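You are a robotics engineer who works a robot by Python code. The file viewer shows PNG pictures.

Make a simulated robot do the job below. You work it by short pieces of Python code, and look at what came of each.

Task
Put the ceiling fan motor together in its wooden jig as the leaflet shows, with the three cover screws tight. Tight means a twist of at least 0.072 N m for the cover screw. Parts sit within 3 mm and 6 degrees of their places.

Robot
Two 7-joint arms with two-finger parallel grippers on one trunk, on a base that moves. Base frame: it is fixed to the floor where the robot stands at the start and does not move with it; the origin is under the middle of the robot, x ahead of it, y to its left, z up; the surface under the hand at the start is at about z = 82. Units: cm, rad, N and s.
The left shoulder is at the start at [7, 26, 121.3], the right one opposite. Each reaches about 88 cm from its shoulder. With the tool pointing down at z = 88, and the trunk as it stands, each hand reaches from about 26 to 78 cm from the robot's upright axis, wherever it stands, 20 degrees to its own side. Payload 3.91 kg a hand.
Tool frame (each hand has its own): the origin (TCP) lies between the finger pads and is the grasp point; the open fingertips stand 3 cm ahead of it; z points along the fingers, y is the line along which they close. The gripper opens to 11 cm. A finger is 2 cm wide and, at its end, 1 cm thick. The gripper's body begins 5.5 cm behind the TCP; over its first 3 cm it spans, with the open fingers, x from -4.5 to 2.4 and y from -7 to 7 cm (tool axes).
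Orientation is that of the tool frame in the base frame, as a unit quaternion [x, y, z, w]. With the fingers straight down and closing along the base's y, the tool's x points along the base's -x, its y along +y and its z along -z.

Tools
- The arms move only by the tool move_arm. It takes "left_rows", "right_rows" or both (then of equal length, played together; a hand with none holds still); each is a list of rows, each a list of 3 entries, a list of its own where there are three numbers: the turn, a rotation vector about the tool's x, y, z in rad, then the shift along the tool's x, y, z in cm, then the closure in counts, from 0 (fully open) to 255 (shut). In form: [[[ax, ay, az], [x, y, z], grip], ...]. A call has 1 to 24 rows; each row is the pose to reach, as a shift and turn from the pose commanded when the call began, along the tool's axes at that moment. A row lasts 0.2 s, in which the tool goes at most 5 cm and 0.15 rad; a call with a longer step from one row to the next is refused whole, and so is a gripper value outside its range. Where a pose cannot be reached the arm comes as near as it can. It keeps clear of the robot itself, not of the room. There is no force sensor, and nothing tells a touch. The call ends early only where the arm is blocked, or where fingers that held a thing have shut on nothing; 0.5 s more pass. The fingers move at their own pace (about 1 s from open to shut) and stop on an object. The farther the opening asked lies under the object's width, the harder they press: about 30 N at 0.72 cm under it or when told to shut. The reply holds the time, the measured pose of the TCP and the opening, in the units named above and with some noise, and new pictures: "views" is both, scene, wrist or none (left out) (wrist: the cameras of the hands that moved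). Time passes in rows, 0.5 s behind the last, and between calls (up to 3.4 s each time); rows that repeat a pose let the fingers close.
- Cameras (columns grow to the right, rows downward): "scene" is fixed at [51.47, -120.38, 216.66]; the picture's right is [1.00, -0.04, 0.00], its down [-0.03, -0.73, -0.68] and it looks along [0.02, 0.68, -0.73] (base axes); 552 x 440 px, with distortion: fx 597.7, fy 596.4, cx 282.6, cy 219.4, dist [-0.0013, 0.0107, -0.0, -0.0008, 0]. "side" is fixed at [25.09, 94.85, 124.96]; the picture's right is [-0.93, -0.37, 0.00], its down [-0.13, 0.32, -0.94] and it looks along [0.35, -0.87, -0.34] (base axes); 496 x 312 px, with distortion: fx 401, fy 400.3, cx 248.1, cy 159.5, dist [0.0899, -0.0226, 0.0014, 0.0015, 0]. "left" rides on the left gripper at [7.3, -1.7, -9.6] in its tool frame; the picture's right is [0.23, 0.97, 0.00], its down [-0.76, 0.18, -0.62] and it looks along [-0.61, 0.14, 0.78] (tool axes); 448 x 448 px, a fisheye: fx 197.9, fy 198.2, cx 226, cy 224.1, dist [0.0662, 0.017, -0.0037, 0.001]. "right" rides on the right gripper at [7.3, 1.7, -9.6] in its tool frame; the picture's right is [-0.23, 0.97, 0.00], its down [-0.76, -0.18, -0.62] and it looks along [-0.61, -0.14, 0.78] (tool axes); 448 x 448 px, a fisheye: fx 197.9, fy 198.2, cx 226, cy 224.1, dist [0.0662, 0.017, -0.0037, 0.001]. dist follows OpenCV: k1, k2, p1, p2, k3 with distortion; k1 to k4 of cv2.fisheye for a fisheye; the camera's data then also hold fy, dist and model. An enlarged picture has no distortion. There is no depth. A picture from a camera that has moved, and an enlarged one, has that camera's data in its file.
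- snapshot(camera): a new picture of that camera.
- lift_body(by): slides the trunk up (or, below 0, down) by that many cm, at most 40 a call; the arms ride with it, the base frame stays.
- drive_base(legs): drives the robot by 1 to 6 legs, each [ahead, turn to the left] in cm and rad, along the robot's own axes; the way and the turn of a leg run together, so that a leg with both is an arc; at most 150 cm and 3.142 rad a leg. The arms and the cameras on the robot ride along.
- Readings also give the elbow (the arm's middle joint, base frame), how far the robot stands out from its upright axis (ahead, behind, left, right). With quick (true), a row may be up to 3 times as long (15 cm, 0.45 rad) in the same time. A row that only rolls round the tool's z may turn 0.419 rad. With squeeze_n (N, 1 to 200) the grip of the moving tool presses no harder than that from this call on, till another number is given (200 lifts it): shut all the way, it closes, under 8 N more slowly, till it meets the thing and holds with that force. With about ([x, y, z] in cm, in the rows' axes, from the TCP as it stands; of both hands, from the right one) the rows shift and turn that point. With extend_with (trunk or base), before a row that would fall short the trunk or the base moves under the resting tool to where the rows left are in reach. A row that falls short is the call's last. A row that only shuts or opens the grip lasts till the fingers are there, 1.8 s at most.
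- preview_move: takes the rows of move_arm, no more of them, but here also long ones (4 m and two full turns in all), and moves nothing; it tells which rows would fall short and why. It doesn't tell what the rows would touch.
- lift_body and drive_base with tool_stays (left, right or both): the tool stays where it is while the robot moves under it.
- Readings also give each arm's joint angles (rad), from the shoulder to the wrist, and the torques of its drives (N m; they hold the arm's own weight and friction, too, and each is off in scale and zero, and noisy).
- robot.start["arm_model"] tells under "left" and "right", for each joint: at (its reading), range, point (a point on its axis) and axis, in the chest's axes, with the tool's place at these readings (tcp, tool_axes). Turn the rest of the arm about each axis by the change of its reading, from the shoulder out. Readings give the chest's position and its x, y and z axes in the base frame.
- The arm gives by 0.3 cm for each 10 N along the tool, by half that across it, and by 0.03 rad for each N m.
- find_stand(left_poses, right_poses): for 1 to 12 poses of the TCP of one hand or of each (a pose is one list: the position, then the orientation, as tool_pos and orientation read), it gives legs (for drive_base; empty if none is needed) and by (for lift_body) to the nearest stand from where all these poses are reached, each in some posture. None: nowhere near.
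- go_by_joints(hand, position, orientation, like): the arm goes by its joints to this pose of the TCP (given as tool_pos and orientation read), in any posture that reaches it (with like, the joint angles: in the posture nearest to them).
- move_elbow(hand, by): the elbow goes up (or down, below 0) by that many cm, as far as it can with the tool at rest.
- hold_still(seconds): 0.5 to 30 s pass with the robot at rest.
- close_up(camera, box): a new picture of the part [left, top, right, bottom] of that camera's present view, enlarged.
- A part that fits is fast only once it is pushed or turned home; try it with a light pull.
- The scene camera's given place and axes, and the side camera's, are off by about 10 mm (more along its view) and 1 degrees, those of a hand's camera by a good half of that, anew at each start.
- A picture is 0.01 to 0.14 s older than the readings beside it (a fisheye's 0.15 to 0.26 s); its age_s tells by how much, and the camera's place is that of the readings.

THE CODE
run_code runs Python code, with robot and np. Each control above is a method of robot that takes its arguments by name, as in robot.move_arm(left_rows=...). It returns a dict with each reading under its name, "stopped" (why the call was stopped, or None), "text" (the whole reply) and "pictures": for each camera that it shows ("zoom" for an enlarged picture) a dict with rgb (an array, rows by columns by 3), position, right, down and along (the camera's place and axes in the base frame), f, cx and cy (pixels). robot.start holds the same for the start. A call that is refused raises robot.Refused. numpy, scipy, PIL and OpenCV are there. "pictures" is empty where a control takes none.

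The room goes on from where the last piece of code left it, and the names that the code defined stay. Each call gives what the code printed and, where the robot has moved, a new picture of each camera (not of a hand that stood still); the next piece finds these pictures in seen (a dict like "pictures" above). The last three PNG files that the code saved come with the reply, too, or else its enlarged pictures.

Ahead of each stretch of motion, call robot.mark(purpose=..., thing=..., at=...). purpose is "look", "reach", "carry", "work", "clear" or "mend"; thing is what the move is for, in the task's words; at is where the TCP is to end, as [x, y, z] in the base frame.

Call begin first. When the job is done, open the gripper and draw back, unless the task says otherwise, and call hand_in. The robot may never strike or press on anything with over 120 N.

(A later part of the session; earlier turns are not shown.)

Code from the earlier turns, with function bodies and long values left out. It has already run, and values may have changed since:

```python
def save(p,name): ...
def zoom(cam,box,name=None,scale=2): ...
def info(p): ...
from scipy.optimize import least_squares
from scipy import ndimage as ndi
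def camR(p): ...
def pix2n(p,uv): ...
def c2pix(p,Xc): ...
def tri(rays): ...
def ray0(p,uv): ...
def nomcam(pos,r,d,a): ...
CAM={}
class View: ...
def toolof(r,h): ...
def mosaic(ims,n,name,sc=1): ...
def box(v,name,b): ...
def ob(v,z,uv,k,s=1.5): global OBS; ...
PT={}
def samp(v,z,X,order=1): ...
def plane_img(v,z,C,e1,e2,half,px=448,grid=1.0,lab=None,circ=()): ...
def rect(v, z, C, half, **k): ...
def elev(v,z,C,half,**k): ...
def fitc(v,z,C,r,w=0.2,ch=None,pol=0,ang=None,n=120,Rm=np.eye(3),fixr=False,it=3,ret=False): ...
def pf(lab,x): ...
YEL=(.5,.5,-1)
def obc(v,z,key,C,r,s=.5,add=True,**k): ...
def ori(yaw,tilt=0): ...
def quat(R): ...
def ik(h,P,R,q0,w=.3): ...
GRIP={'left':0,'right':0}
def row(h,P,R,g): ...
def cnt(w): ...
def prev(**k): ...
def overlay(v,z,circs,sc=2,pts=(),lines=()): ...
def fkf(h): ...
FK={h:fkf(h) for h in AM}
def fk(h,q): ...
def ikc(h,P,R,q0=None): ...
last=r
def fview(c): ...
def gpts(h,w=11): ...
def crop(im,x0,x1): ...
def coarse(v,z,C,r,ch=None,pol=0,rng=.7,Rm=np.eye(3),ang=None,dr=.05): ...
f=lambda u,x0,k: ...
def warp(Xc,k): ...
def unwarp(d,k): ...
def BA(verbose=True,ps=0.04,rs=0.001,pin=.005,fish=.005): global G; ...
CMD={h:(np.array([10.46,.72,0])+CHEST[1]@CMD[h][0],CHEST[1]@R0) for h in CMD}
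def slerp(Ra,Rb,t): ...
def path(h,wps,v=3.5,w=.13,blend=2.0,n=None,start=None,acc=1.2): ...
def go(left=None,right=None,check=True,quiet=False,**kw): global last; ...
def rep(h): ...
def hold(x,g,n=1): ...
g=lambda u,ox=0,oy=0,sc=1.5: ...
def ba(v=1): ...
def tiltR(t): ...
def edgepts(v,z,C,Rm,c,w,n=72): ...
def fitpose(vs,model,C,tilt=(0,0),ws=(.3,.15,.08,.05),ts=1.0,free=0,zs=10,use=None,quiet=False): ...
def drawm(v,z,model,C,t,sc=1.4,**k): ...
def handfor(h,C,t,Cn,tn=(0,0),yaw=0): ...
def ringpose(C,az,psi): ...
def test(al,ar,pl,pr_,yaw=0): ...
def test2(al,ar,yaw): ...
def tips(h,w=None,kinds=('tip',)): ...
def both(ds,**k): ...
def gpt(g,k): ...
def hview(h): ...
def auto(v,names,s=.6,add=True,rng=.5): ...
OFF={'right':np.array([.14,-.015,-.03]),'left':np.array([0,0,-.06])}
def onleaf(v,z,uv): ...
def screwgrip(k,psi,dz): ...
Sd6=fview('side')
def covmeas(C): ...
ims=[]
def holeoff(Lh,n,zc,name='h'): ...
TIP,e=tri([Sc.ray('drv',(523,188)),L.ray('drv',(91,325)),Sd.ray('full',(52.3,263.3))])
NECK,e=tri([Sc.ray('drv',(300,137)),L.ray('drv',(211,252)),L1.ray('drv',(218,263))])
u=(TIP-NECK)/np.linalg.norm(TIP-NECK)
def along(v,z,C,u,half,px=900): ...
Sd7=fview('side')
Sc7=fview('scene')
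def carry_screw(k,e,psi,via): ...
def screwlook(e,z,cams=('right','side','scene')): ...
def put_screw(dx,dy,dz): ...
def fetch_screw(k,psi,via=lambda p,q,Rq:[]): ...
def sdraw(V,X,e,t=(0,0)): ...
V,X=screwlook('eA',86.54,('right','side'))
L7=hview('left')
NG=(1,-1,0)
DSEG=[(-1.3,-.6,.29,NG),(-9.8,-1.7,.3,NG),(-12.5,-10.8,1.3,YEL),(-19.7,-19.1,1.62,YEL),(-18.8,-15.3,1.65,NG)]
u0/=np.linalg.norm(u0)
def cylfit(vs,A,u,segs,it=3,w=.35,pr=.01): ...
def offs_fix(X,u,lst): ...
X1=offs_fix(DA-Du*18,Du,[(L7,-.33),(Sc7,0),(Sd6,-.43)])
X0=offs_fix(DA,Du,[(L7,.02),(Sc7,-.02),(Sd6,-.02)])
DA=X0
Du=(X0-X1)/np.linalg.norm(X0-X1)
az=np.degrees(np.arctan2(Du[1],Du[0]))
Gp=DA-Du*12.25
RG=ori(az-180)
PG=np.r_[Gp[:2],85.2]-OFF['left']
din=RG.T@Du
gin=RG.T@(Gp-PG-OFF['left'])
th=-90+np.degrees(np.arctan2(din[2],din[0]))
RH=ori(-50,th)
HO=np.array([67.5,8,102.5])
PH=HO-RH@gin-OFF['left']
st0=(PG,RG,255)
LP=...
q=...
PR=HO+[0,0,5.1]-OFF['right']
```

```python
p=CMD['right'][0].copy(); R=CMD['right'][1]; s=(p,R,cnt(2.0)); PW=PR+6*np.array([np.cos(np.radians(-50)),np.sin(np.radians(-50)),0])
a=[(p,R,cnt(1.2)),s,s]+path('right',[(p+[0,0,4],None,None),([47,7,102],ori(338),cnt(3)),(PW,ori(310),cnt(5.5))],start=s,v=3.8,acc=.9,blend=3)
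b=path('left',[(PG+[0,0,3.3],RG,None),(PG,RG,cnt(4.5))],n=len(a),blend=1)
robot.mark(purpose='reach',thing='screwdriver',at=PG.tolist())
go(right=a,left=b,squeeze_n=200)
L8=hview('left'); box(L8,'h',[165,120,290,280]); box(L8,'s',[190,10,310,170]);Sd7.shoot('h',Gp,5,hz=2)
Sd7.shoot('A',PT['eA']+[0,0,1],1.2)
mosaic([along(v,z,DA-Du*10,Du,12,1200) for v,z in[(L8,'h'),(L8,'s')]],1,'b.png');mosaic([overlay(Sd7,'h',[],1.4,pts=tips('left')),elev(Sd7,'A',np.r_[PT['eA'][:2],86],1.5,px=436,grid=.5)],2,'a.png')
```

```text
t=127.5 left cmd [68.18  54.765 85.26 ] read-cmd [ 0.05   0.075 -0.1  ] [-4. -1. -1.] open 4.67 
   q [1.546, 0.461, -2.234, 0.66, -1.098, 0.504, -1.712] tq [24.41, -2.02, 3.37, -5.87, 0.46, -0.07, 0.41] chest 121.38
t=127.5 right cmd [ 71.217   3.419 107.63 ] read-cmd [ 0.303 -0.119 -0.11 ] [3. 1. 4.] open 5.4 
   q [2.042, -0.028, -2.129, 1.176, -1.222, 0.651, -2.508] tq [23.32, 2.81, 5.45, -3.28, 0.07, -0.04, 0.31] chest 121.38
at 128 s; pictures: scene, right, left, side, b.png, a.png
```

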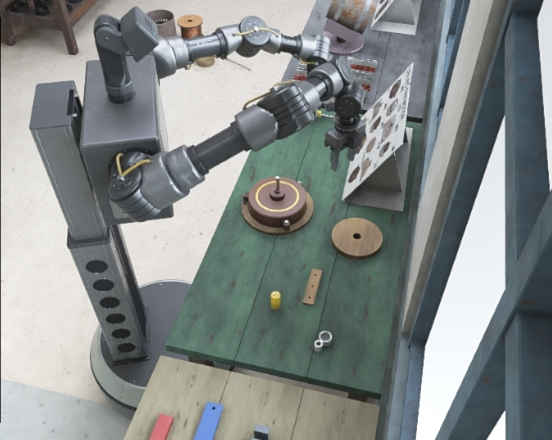

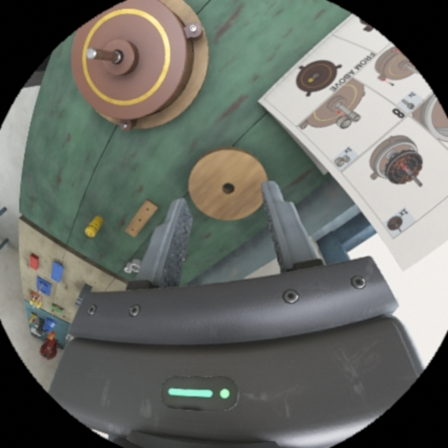

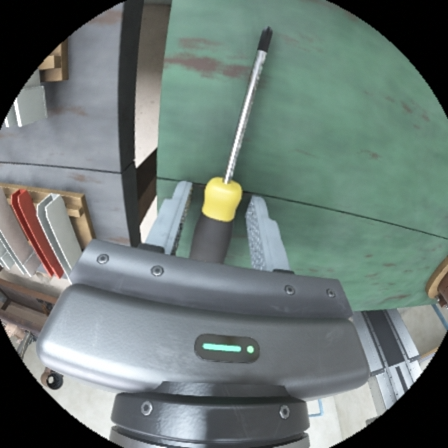

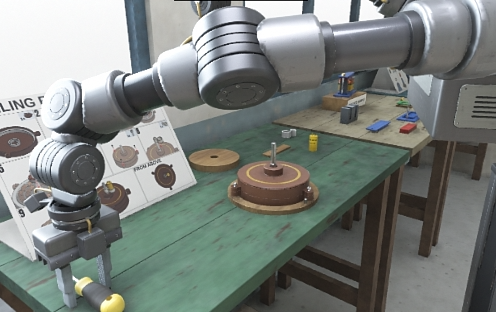

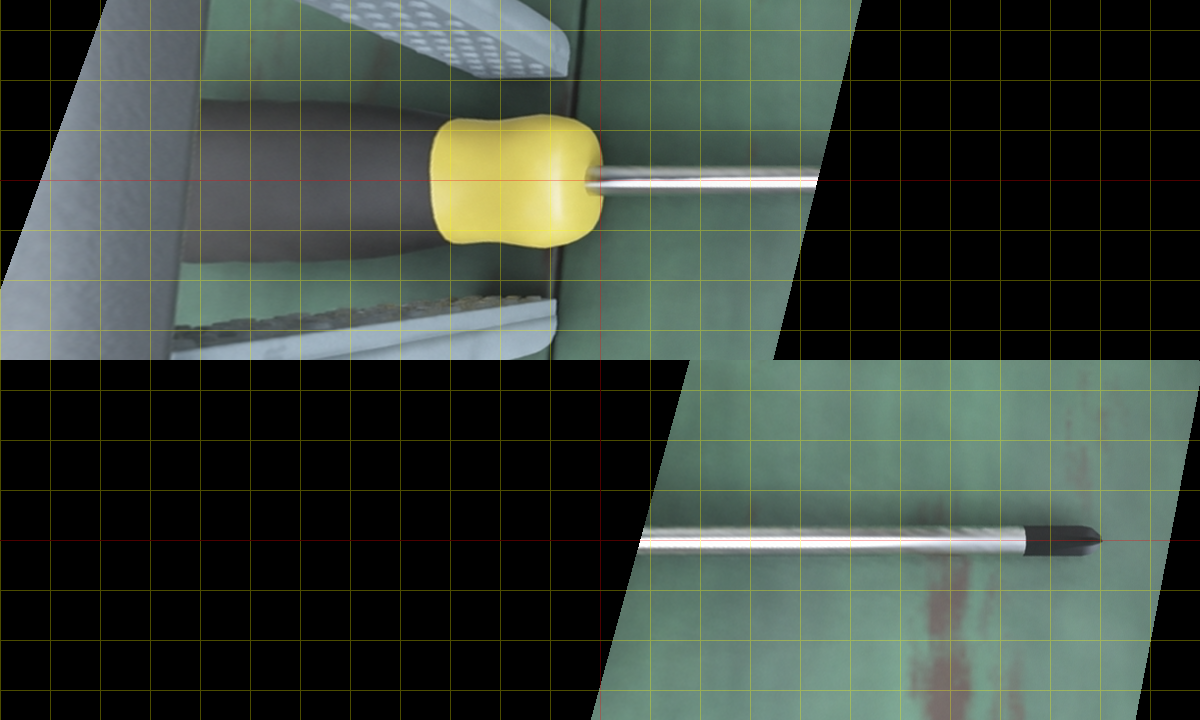

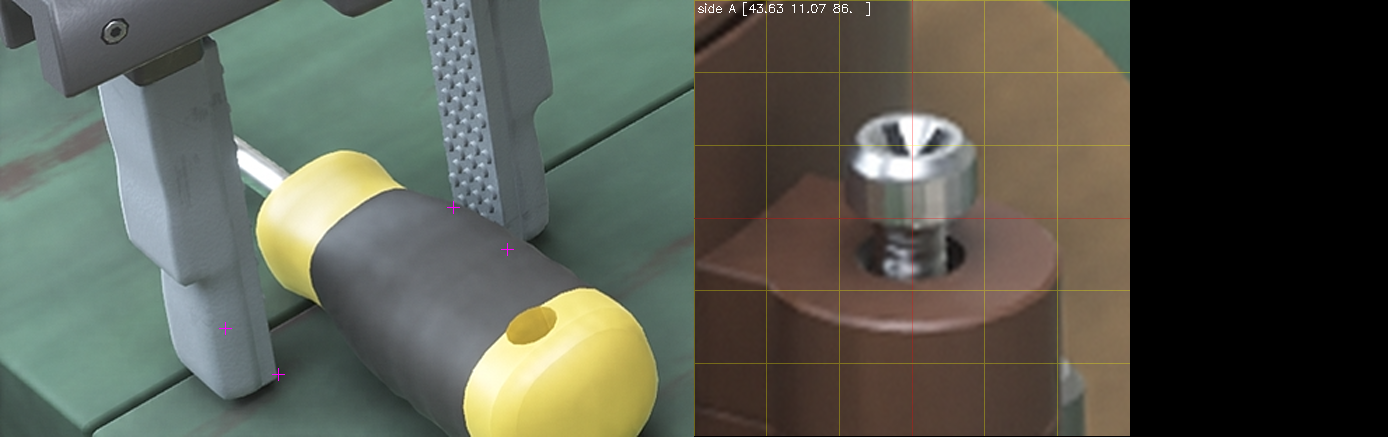

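```python
robot.mark(purpose='carry',thing='screwdriver',at=PH.tolist())
LP=path('left',[(PG+[0,0,5],None,None),([64,46,98],ori(-155),None),([63,32,104],ori(-105,-15),None),([64.5,19,105],ori(-72,-52),None),(PH,RH,None)],start=st0,v=3.6,w=.14,acc=.8,blend=4)
go(left=[st0]+LP[:5])
assert last['left_opening']>2.3
go(left=LP[5:])
def drvviews(X,cams):
    V={}
    for c in cams:
        v=hview(c) if c in('left','right') else fview(c); V[c]=v
        for n,s,r in(('h',15.5,5.5),('s',5,5.5)):
            try: v.shoot(n,X+[0,0,s],2,hz=r)
            except Exception as e: print(c,n,e)
    return V
X=HO-[0,0,12.25];dn=np.array([0,0,-1.]);V=drvviews(X,('left','right','scene','side'))
mosaic([np.maximum(along(v,'h',X+[0,0,10],dn,12,1000),along(v,'s',X+[0,0,10],dn,12,1000)) for v in V.values()],1,'a.png')
```

```text
t=129.7 left cmd [66.998 52.285 92.449] read-cmd [ 0.162 -0.025 -0.299] [ 2. -4. -1.] open 2.73 
   q [1.696, 0.574, -2.073, 0.958, -1.264, 0.333, -1.419] tq [23.63, -3.59, 5.02, -4.05, 0.35, -0.12, 0.34] chest 121.38
t=134.8 left cmd [ 66.216   9.531 102.678] read-cmd [ 0.084  0.069 -0.118] [-3. -1.  2.] open 2.73 
   q [0.974, 0.611, -1.353, 1.937, 0.033, -0.257, 1.072] tq [18.62, -0.75, 8.21, 1.89, 2.31, 0.34, 0.45] chest 121.4
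at 135 s; pictures: scene, left, side, a.png
```

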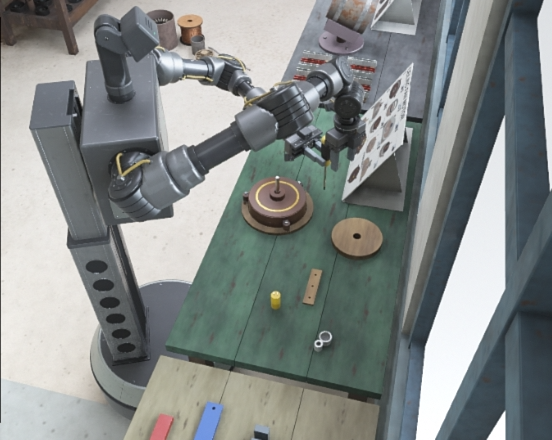

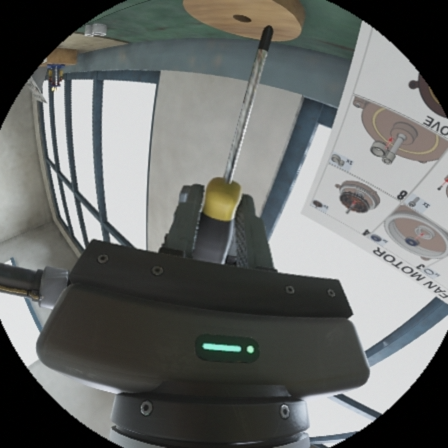

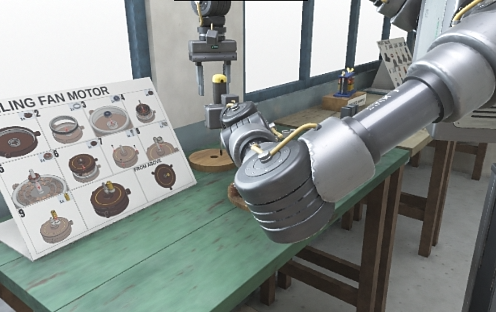

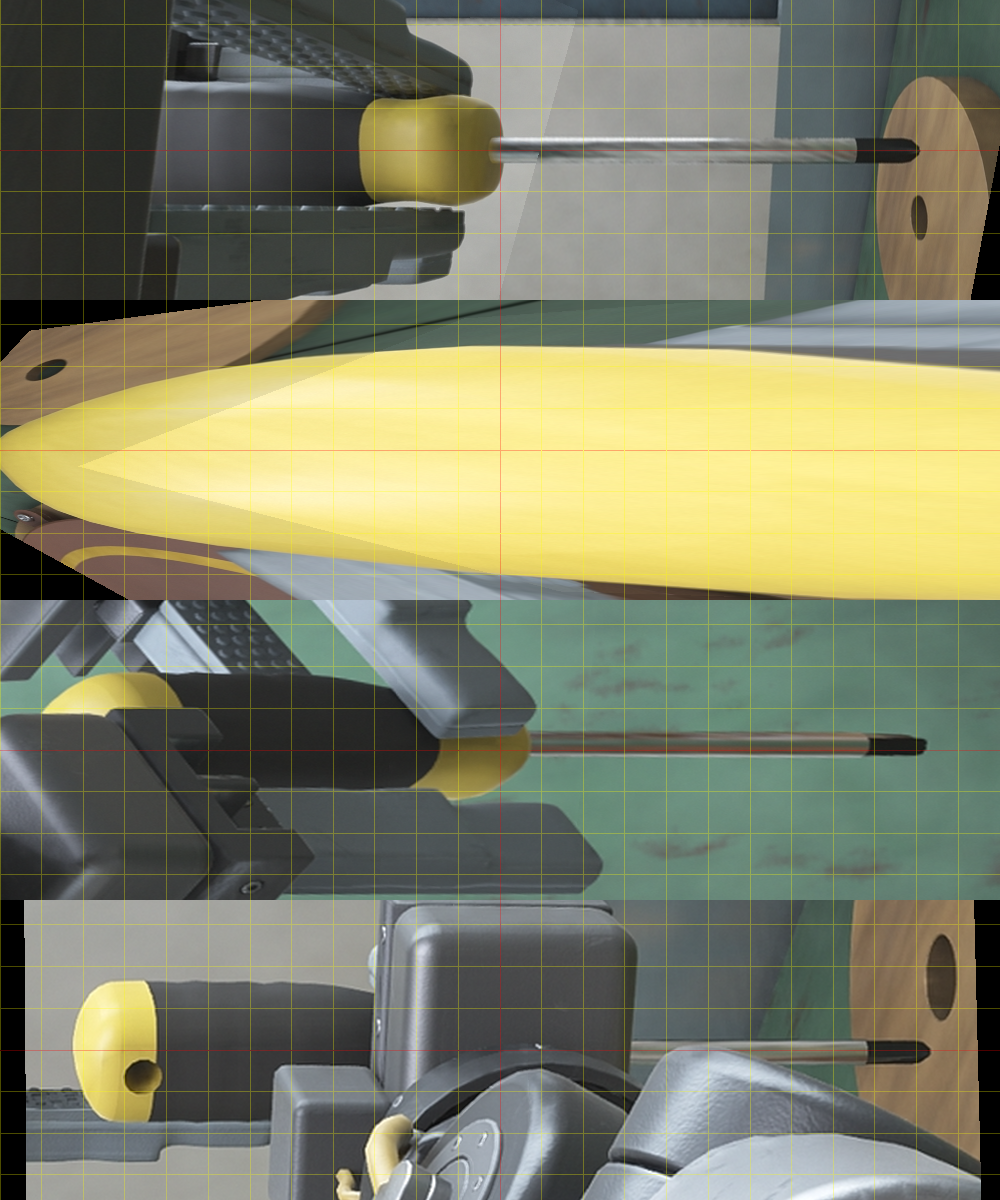

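```python
X=np.array([67.39,8.16,90.0]); PR=np.array([67.17,8.19,107.4])
robot.mark(purpose='reach',thing='screwdriver',at=PR.tolist())
a=path('right',[(PR,None,cnt(4.6))],v=2,acc=.6); go(right=a+[a[-1]])
V=drvviews(X,('left','right','scene','side'))
fl=[(a_-[0,0,0],a_+[0,0,7.5]) for a_ in tips('right')]
mosaic([overlay(v,'h',[(X+[0,0,18.7],1.65),(X+[0,0,15],1.65)],1.5,lines=[(X,X+[0,0,20.5])],pts=tips('right')) for v in V.values()],2,'a.png')
```

```text
t=136.5 right cmd [ 67.17   8.19 107.4 ] read-cmd [ 0.34 -0.09 -0.08] [-2.  1. -3.] open 4.58 
   q [2.042, -0.098, -2.044, 1.234, -1.234, 0.611, -2.367] tq [22.52, 3.46, 5.5, -3.55, 0.02, 0.09, 0.14] chest 121.4
at 137 s; pictures: scene, right, side, a.png
```

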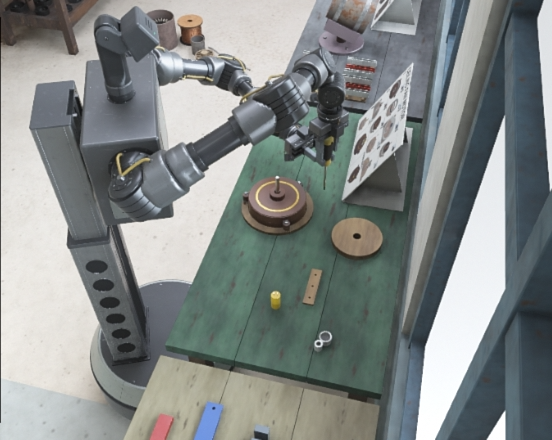

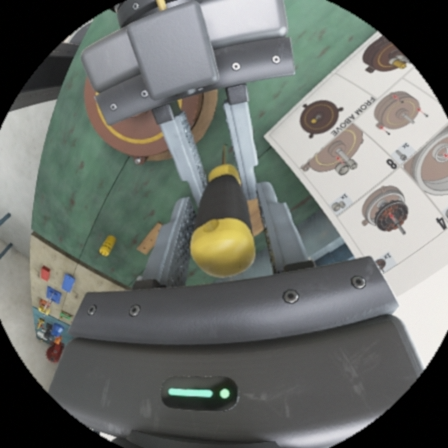

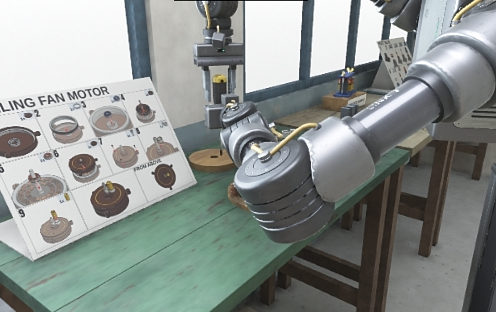

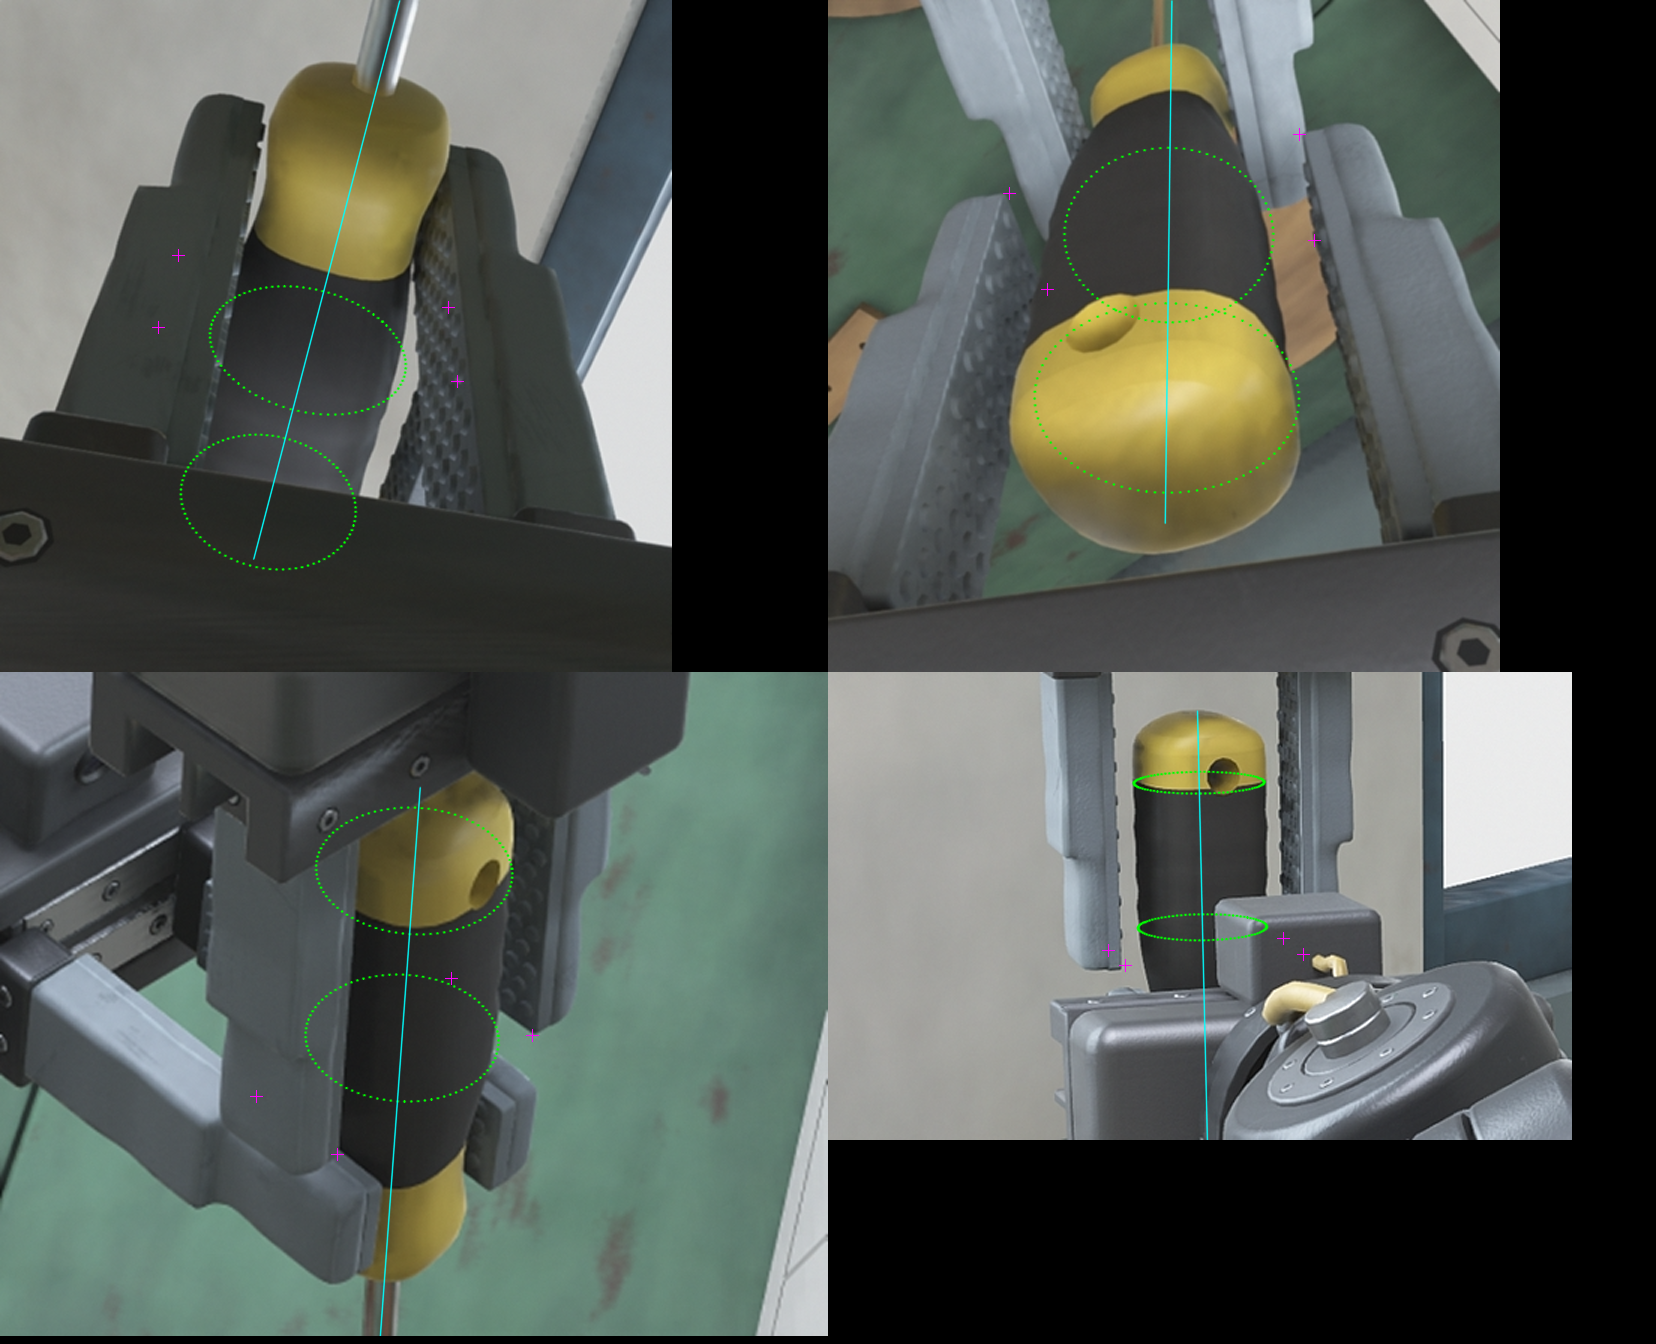

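```python
import inspect
print(CMD, GRIP, OFF)
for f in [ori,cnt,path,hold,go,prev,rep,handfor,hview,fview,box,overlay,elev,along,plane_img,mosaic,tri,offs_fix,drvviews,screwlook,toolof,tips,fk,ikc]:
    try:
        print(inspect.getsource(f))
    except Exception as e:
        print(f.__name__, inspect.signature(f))
```

```text
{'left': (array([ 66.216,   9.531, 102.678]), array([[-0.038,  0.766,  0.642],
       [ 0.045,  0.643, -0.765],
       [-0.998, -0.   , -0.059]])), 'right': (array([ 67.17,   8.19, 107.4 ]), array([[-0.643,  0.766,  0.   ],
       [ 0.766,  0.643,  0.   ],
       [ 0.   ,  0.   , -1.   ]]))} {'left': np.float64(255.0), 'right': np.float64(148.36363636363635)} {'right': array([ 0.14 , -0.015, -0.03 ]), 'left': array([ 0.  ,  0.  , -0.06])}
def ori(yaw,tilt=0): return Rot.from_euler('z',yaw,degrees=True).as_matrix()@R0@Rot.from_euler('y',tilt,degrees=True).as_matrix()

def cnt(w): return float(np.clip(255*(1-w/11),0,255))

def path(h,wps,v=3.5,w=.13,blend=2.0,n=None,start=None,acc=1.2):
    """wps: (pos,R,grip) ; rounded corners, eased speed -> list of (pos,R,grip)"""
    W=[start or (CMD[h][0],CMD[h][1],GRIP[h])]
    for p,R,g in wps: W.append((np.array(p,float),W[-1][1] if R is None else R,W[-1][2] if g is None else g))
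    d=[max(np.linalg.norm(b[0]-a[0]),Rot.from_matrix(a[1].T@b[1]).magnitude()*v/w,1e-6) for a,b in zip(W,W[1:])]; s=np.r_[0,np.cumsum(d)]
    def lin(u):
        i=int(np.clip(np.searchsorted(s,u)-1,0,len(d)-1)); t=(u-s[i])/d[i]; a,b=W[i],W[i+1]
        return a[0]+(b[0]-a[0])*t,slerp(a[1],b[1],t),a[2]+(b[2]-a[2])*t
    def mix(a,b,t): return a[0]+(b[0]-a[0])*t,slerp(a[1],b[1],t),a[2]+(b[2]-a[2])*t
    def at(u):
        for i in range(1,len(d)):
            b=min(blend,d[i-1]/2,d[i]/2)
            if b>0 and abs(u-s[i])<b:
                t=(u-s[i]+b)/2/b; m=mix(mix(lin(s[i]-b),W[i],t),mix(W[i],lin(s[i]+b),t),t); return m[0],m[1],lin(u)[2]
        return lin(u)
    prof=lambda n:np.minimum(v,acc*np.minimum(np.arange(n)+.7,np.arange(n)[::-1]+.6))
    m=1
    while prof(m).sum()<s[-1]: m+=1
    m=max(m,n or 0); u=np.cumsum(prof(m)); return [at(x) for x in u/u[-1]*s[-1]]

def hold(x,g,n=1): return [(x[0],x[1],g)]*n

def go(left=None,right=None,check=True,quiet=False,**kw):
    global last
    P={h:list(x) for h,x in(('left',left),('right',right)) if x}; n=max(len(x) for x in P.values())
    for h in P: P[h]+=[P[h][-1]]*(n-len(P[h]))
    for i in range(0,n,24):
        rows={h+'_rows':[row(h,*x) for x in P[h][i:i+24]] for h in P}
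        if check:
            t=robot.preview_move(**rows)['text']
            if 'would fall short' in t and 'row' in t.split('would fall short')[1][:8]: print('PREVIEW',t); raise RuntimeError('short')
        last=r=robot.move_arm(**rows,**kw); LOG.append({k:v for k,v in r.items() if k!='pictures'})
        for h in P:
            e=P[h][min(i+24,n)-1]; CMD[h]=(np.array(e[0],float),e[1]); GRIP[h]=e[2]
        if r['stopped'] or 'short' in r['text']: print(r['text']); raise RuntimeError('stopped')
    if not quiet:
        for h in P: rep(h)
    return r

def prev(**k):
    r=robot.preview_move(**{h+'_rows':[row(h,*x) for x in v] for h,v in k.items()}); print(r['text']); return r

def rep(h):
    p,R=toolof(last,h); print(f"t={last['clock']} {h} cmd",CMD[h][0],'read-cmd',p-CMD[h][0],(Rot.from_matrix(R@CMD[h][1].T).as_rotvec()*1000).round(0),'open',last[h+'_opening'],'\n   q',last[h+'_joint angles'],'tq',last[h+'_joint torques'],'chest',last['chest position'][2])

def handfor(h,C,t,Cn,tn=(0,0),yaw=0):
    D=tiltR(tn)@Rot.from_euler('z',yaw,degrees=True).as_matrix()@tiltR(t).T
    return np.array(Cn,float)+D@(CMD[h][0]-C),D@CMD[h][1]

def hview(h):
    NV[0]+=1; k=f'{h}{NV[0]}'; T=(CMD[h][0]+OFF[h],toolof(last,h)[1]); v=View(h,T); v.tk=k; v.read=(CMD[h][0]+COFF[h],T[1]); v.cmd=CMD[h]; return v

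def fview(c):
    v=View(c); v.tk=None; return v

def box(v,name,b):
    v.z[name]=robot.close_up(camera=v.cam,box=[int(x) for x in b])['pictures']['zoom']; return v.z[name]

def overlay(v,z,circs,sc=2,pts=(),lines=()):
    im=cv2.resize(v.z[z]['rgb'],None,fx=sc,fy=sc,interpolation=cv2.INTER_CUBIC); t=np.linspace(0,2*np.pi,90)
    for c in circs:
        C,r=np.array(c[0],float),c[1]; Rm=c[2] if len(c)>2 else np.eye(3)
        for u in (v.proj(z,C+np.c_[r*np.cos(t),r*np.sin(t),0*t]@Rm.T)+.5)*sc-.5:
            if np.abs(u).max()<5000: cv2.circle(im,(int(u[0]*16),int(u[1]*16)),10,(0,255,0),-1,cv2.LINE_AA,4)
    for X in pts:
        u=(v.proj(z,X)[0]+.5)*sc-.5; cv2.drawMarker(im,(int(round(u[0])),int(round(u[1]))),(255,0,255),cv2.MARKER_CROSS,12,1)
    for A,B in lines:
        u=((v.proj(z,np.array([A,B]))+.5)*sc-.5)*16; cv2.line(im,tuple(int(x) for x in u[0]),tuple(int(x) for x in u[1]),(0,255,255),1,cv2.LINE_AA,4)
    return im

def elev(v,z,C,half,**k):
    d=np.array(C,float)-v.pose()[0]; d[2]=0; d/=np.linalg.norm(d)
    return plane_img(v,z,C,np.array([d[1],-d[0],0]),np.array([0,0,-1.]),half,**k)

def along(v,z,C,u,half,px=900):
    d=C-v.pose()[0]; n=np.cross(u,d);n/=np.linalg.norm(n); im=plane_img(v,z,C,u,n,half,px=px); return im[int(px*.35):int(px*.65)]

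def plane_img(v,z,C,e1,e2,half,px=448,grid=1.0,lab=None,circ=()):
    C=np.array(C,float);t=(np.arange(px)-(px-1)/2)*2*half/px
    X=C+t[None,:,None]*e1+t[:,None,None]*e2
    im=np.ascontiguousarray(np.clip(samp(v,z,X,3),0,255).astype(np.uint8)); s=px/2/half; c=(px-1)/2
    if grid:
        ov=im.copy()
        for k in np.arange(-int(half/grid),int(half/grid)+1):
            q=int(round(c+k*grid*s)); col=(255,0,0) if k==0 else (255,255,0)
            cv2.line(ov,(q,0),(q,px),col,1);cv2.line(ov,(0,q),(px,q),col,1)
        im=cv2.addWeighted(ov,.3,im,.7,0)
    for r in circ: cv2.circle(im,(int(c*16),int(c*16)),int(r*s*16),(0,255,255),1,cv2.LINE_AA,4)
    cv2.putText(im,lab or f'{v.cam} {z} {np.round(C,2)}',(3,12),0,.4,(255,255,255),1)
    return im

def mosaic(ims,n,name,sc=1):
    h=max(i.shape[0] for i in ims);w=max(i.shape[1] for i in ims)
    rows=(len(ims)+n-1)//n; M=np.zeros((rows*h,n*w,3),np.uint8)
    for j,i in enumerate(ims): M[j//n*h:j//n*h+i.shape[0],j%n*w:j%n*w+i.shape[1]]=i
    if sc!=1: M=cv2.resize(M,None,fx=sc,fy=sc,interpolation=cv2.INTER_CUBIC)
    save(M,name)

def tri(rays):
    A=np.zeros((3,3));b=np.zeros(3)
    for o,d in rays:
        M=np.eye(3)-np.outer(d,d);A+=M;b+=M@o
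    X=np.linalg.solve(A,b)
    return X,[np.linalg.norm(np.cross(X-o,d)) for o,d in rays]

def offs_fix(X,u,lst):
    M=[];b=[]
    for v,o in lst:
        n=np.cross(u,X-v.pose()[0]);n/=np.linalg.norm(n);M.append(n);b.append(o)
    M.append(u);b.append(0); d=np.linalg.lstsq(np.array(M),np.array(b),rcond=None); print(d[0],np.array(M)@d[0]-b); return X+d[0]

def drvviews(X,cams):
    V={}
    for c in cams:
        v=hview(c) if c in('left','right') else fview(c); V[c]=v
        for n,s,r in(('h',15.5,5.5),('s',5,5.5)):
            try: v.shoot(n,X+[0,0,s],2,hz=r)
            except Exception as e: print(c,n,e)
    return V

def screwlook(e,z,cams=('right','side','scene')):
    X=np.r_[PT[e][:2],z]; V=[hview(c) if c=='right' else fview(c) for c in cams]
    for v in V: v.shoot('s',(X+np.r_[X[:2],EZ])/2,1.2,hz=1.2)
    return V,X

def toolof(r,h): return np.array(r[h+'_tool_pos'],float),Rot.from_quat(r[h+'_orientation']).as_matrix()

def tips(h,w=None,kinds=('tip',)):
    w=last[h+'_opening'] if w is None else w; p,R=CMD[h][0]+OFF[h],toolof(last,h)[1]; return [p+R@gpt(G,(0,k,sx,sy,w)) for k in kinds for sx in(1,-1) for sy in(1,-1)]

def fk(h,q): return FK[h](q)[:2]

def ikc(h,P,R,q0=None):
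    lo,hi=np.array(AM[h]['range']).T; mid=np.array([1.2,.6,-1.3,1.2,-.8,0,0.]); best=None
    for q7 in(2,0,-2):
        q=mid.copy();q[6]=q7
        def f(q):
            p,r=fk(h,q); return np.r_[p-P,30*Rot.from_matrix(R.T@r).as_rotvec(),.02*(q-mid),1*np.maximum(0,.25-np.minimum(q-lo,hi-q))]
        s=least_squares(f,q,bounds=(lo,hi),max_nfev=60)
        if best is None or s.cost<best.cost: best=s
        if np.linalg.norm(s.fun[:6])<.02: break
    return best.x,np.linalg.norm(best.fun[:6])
at 137 s; pictures: none, as the robot has not moved
```

```python
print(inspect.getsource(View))
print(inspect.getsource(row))
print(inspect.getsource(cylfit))
ims=[robot.snapshot(camera=c)['pictures'][c]['rgb'] for c in('scene','side','left','right')]
mosaic(ims,2,'a.png',1.7)
print(last['text'])
print(PT)
```

```text
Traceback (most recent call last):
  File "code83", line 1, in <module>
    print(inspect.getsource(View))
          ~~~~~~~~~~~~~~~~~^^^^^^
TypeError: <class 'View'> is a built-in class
at 137 s; pictures: none, as the robot has not moved
```

```python
ims=[robot.snapshot(camera=c)['pictures'][c]['rgb'] for c in('scene','side','left','right')]
mosaic(ims,2,'a.png',1.7)
print(last['text'])
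print(PT)
```

```text
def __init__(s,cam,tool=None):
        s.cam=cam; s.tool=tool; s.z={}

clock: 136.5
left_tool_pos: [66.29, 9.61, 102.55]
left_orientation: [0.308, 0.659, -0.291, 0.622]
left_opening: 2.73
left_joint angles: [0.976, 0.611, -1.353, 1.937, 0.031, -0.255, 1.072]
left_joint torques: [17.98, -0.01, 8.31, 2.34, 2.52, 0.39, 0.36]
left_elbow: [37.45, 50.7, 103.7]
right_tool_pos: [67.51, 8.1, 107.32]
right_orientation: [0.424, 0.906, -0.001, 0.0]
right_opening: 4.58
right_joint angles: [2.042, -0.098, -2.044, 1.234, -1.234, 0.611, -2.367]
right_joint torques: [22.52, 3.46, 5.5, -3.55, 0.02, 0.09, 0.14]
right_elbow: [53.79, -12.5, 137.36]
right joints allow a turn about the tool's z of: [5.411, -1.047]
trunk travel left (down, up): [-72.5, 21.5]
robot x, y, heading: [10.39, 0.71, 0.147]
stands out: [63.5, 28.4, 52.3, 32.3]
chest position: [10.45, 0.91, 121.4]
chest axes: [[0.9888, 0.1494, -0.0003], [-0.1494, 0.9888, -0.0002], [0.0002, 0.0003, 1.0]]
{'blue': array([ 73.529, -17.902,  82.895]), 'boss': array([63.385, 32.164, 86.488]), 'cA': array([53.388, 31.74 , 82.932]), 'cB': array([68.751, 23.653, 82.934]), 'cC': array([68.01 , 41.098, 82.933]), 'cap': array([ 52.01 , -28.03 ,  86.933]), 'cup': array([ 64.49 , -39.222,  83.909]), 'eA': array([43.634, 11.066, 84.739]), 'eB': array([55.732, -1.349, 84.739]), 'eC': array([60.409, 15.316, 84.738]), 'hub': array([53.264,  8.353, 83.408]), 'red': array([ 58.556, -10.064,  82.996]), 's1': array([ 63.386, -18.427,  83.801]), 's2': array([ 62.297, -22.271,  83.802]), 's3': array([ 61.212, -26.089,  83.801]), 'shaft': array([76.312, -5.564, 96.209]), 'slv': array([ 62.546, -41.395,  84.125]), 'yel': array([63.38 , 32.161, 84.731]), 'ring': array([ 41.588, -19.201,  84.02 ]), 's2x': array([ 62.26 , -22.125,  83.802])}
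at 137 s; pictures: a.png
```

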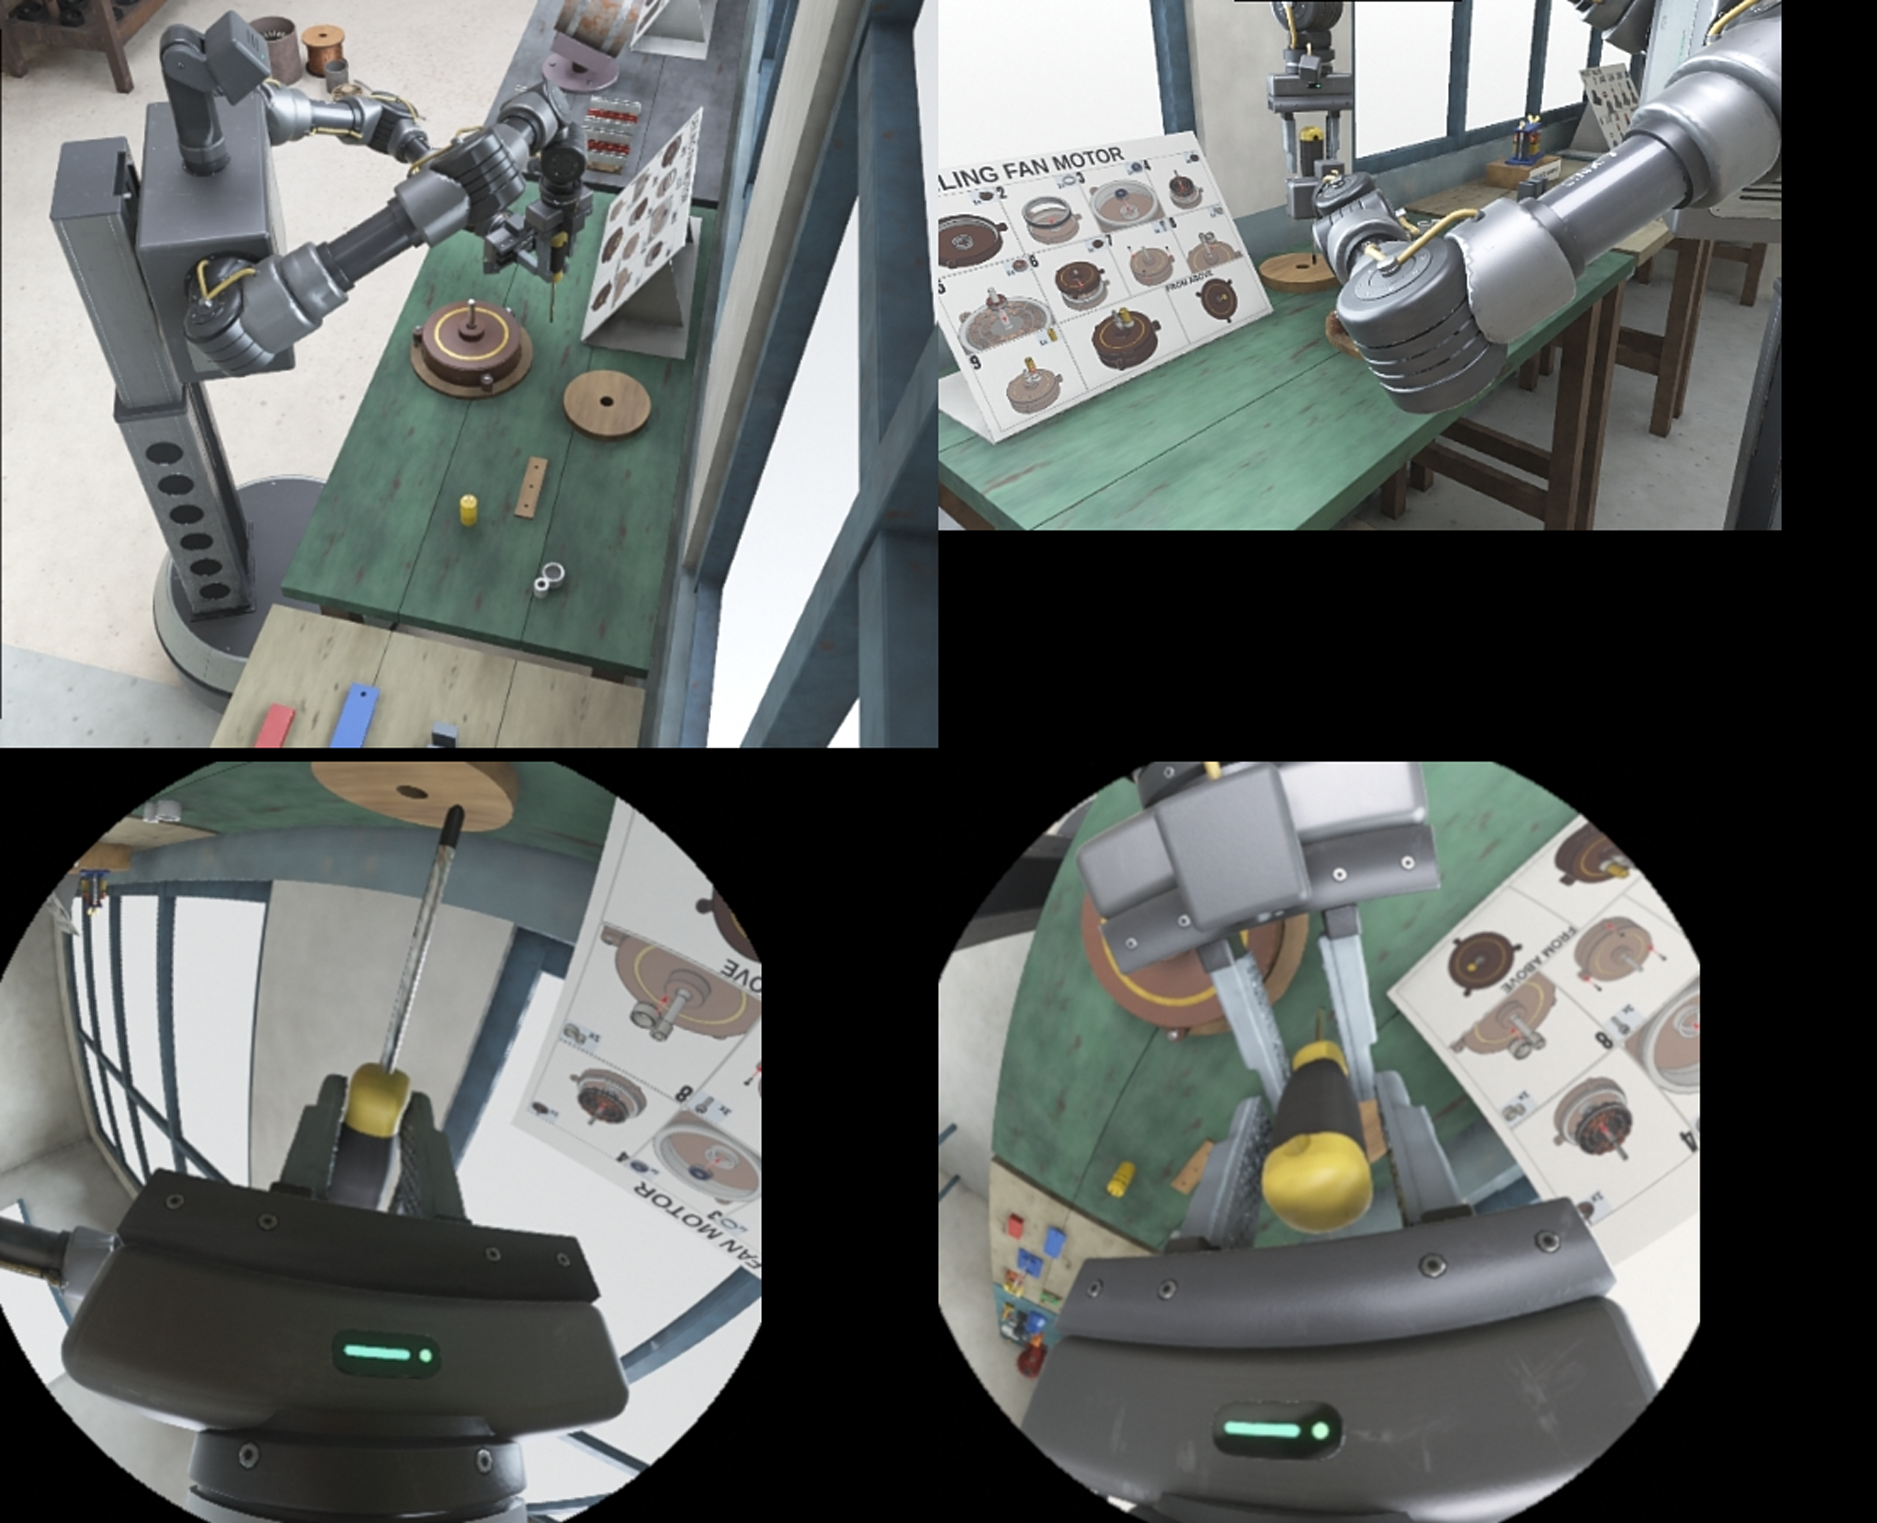

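```python
robot.mark(purpose='reach',thing='screwdriver',at=list(map(float,CMD['right'][0])))
go(right=hold(CMD['right'],255,1))
rep('left')
V=drvviews(np.array([67.39,8.16,90.0]),('scene','side','left','right'))
u=np.array([0,0,1.]);X=np.array([67.39,8.16,90.0])
ims=[]
for c,v in V.items():
    ims+= [along(v,'s',X+[0,0,5],u,6),along(v,'h',X+[0,0,15.5],u,6)]
mosaic(ims,2,'a.png')
```

```text
t=137.1 right cmd [ 67.17   8.19 107.4 ] read-cmd [ 0.36 -0.08 -0.07] [1. 2. 2.] open 3.29 
   q [2.042, -0.098, -2.046, 1.23, -1.234, 0.614, -2.37] tq [21.73, 4.42, 5.35, -3.21, 0.1, -0.11, 0.19] chest 121.4
t=137.1 left cmd [ 66.216   9.531 102.678] read-cmd [ 0.094  0.099 -0.138] [-3.  0. -1.] open 2.73 
   q [0.976, 0.611, -1.353, 1.937, 0.031, -0.255, 1.073] tq [17.9, -0.33, 8.32, 2.44, 2.43, 0.47, 0.36] chest 121.4
at 137 s; pictures: scene, right, side, a.png
```

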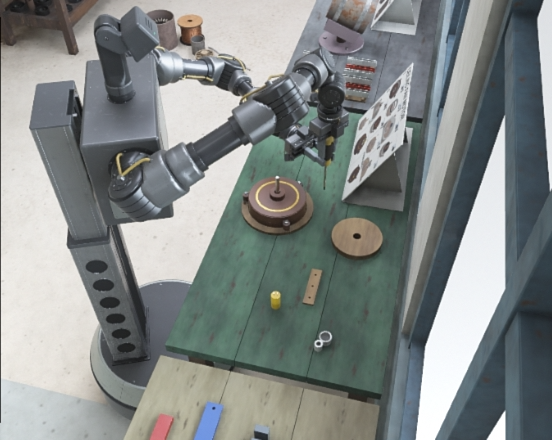

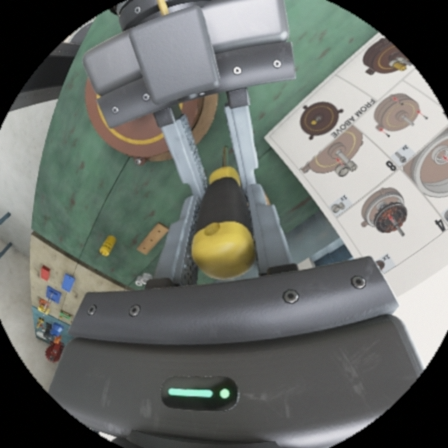

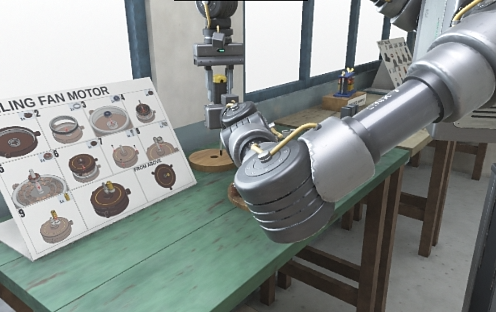

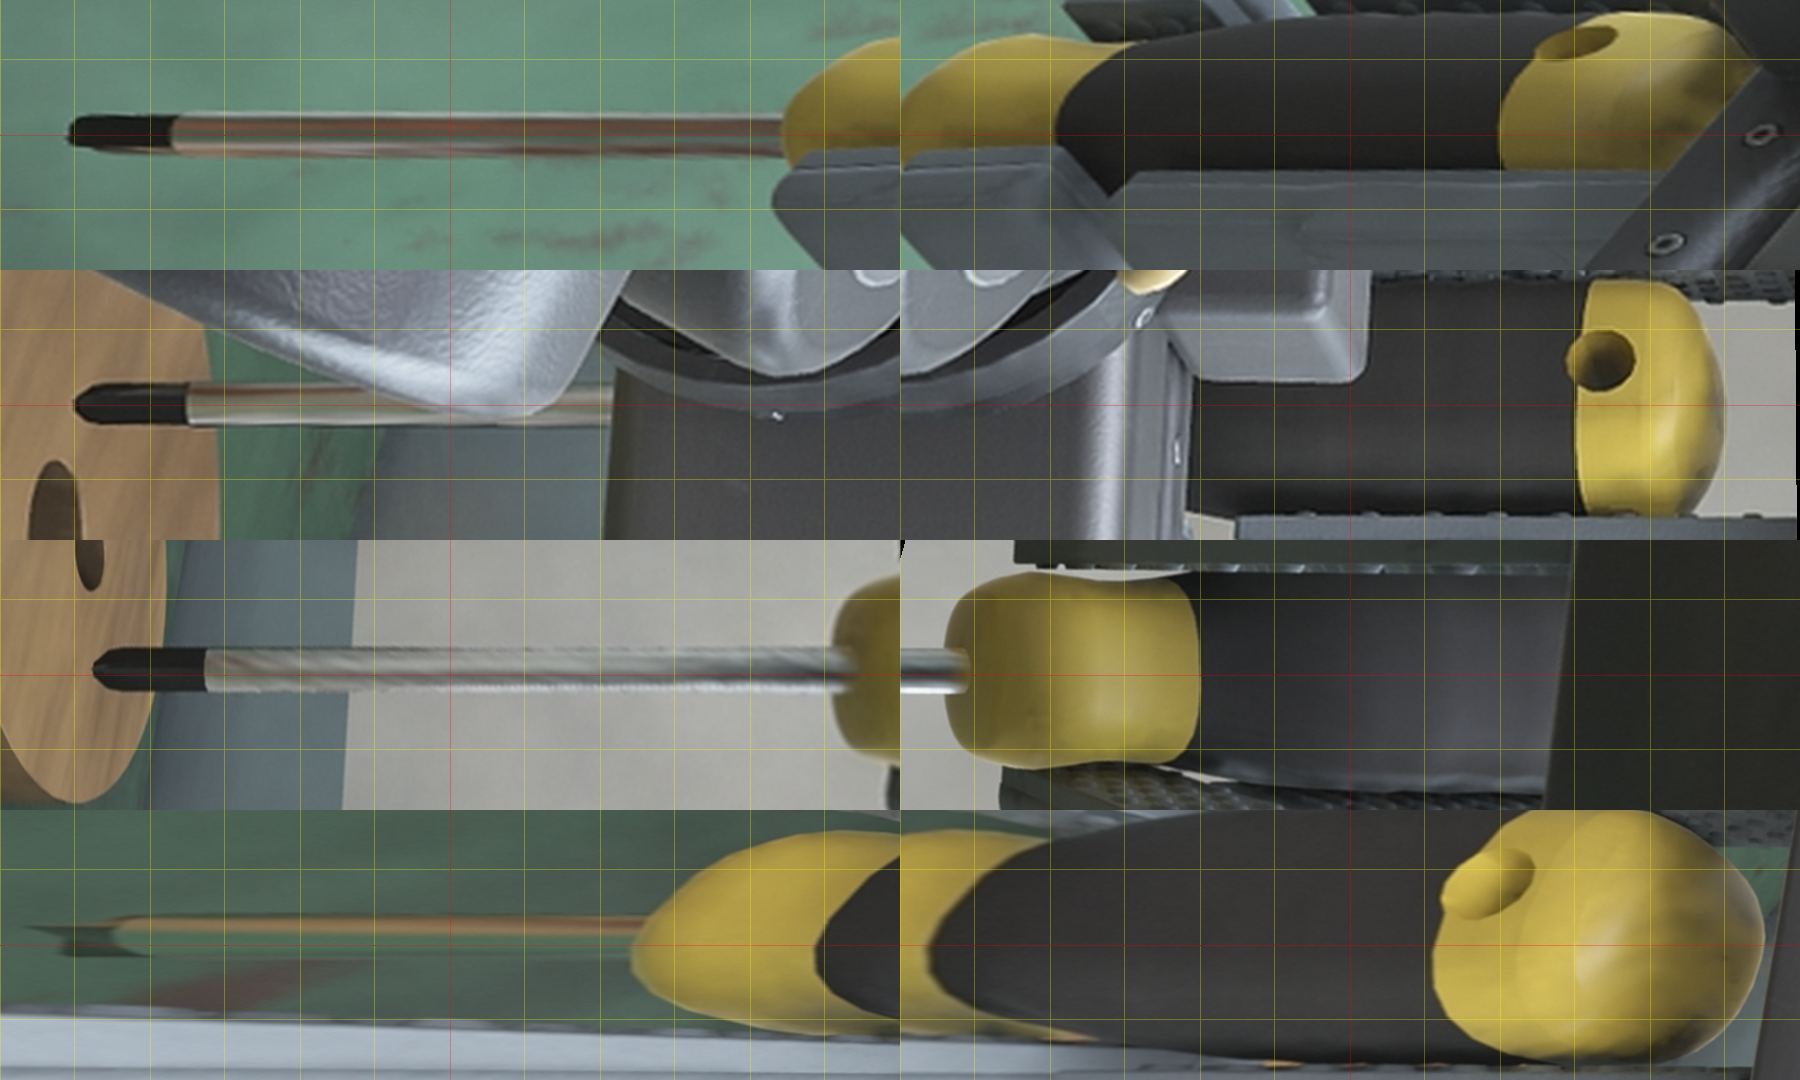

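```python
Xt=np.array([67.39,8.16,90.6])
ims=[]
for c in('left','side','scene','right'):
    v=V[c]; v.shoot('t',Xt,.6,hz=.8); im=v.z['t']['rgb']; print(c,im.shape, np.degrees(np.arctan2(*(v.pose()[0]-Xt)[[1,0]])))
    im=elev(v,'t',Xt,1.0,px=450,grid=0)
    ims.append(np.clip((im/255.)**.55*330,0,255).astype(np.uint8))
for e in('eA','eB','eC'):
    v=V['scene']; Xs=np.r_[PT[e][:2],86.53]; v.shoot(e,Xs,.8)
    ims.append(plane_img(v,e,Xs,np.array([1.,0,0]),np.array([0,-1.,0]),.9,px=450,grid=0))
v=V['right']; e='eB';Xs=np.r_[PT[e][:2],86.53]; v.shoot(e,Xs,.8)
ims.append(plane_img(v,e,Xs,np.array([1.,0,0]),np.array([0,-1.,0]),.9,px=450,grid=0))
mosaic(ims,4,'a.png')
```

```text
left (448, 448, 3) 136.51671546884737
side (312, 496, 3) 116.17737426340238
scene (443, 552, 3) -97.21509636255036
right (448, 448, 3) 116.64612962090025
at 137 s; pictures: a.png
```

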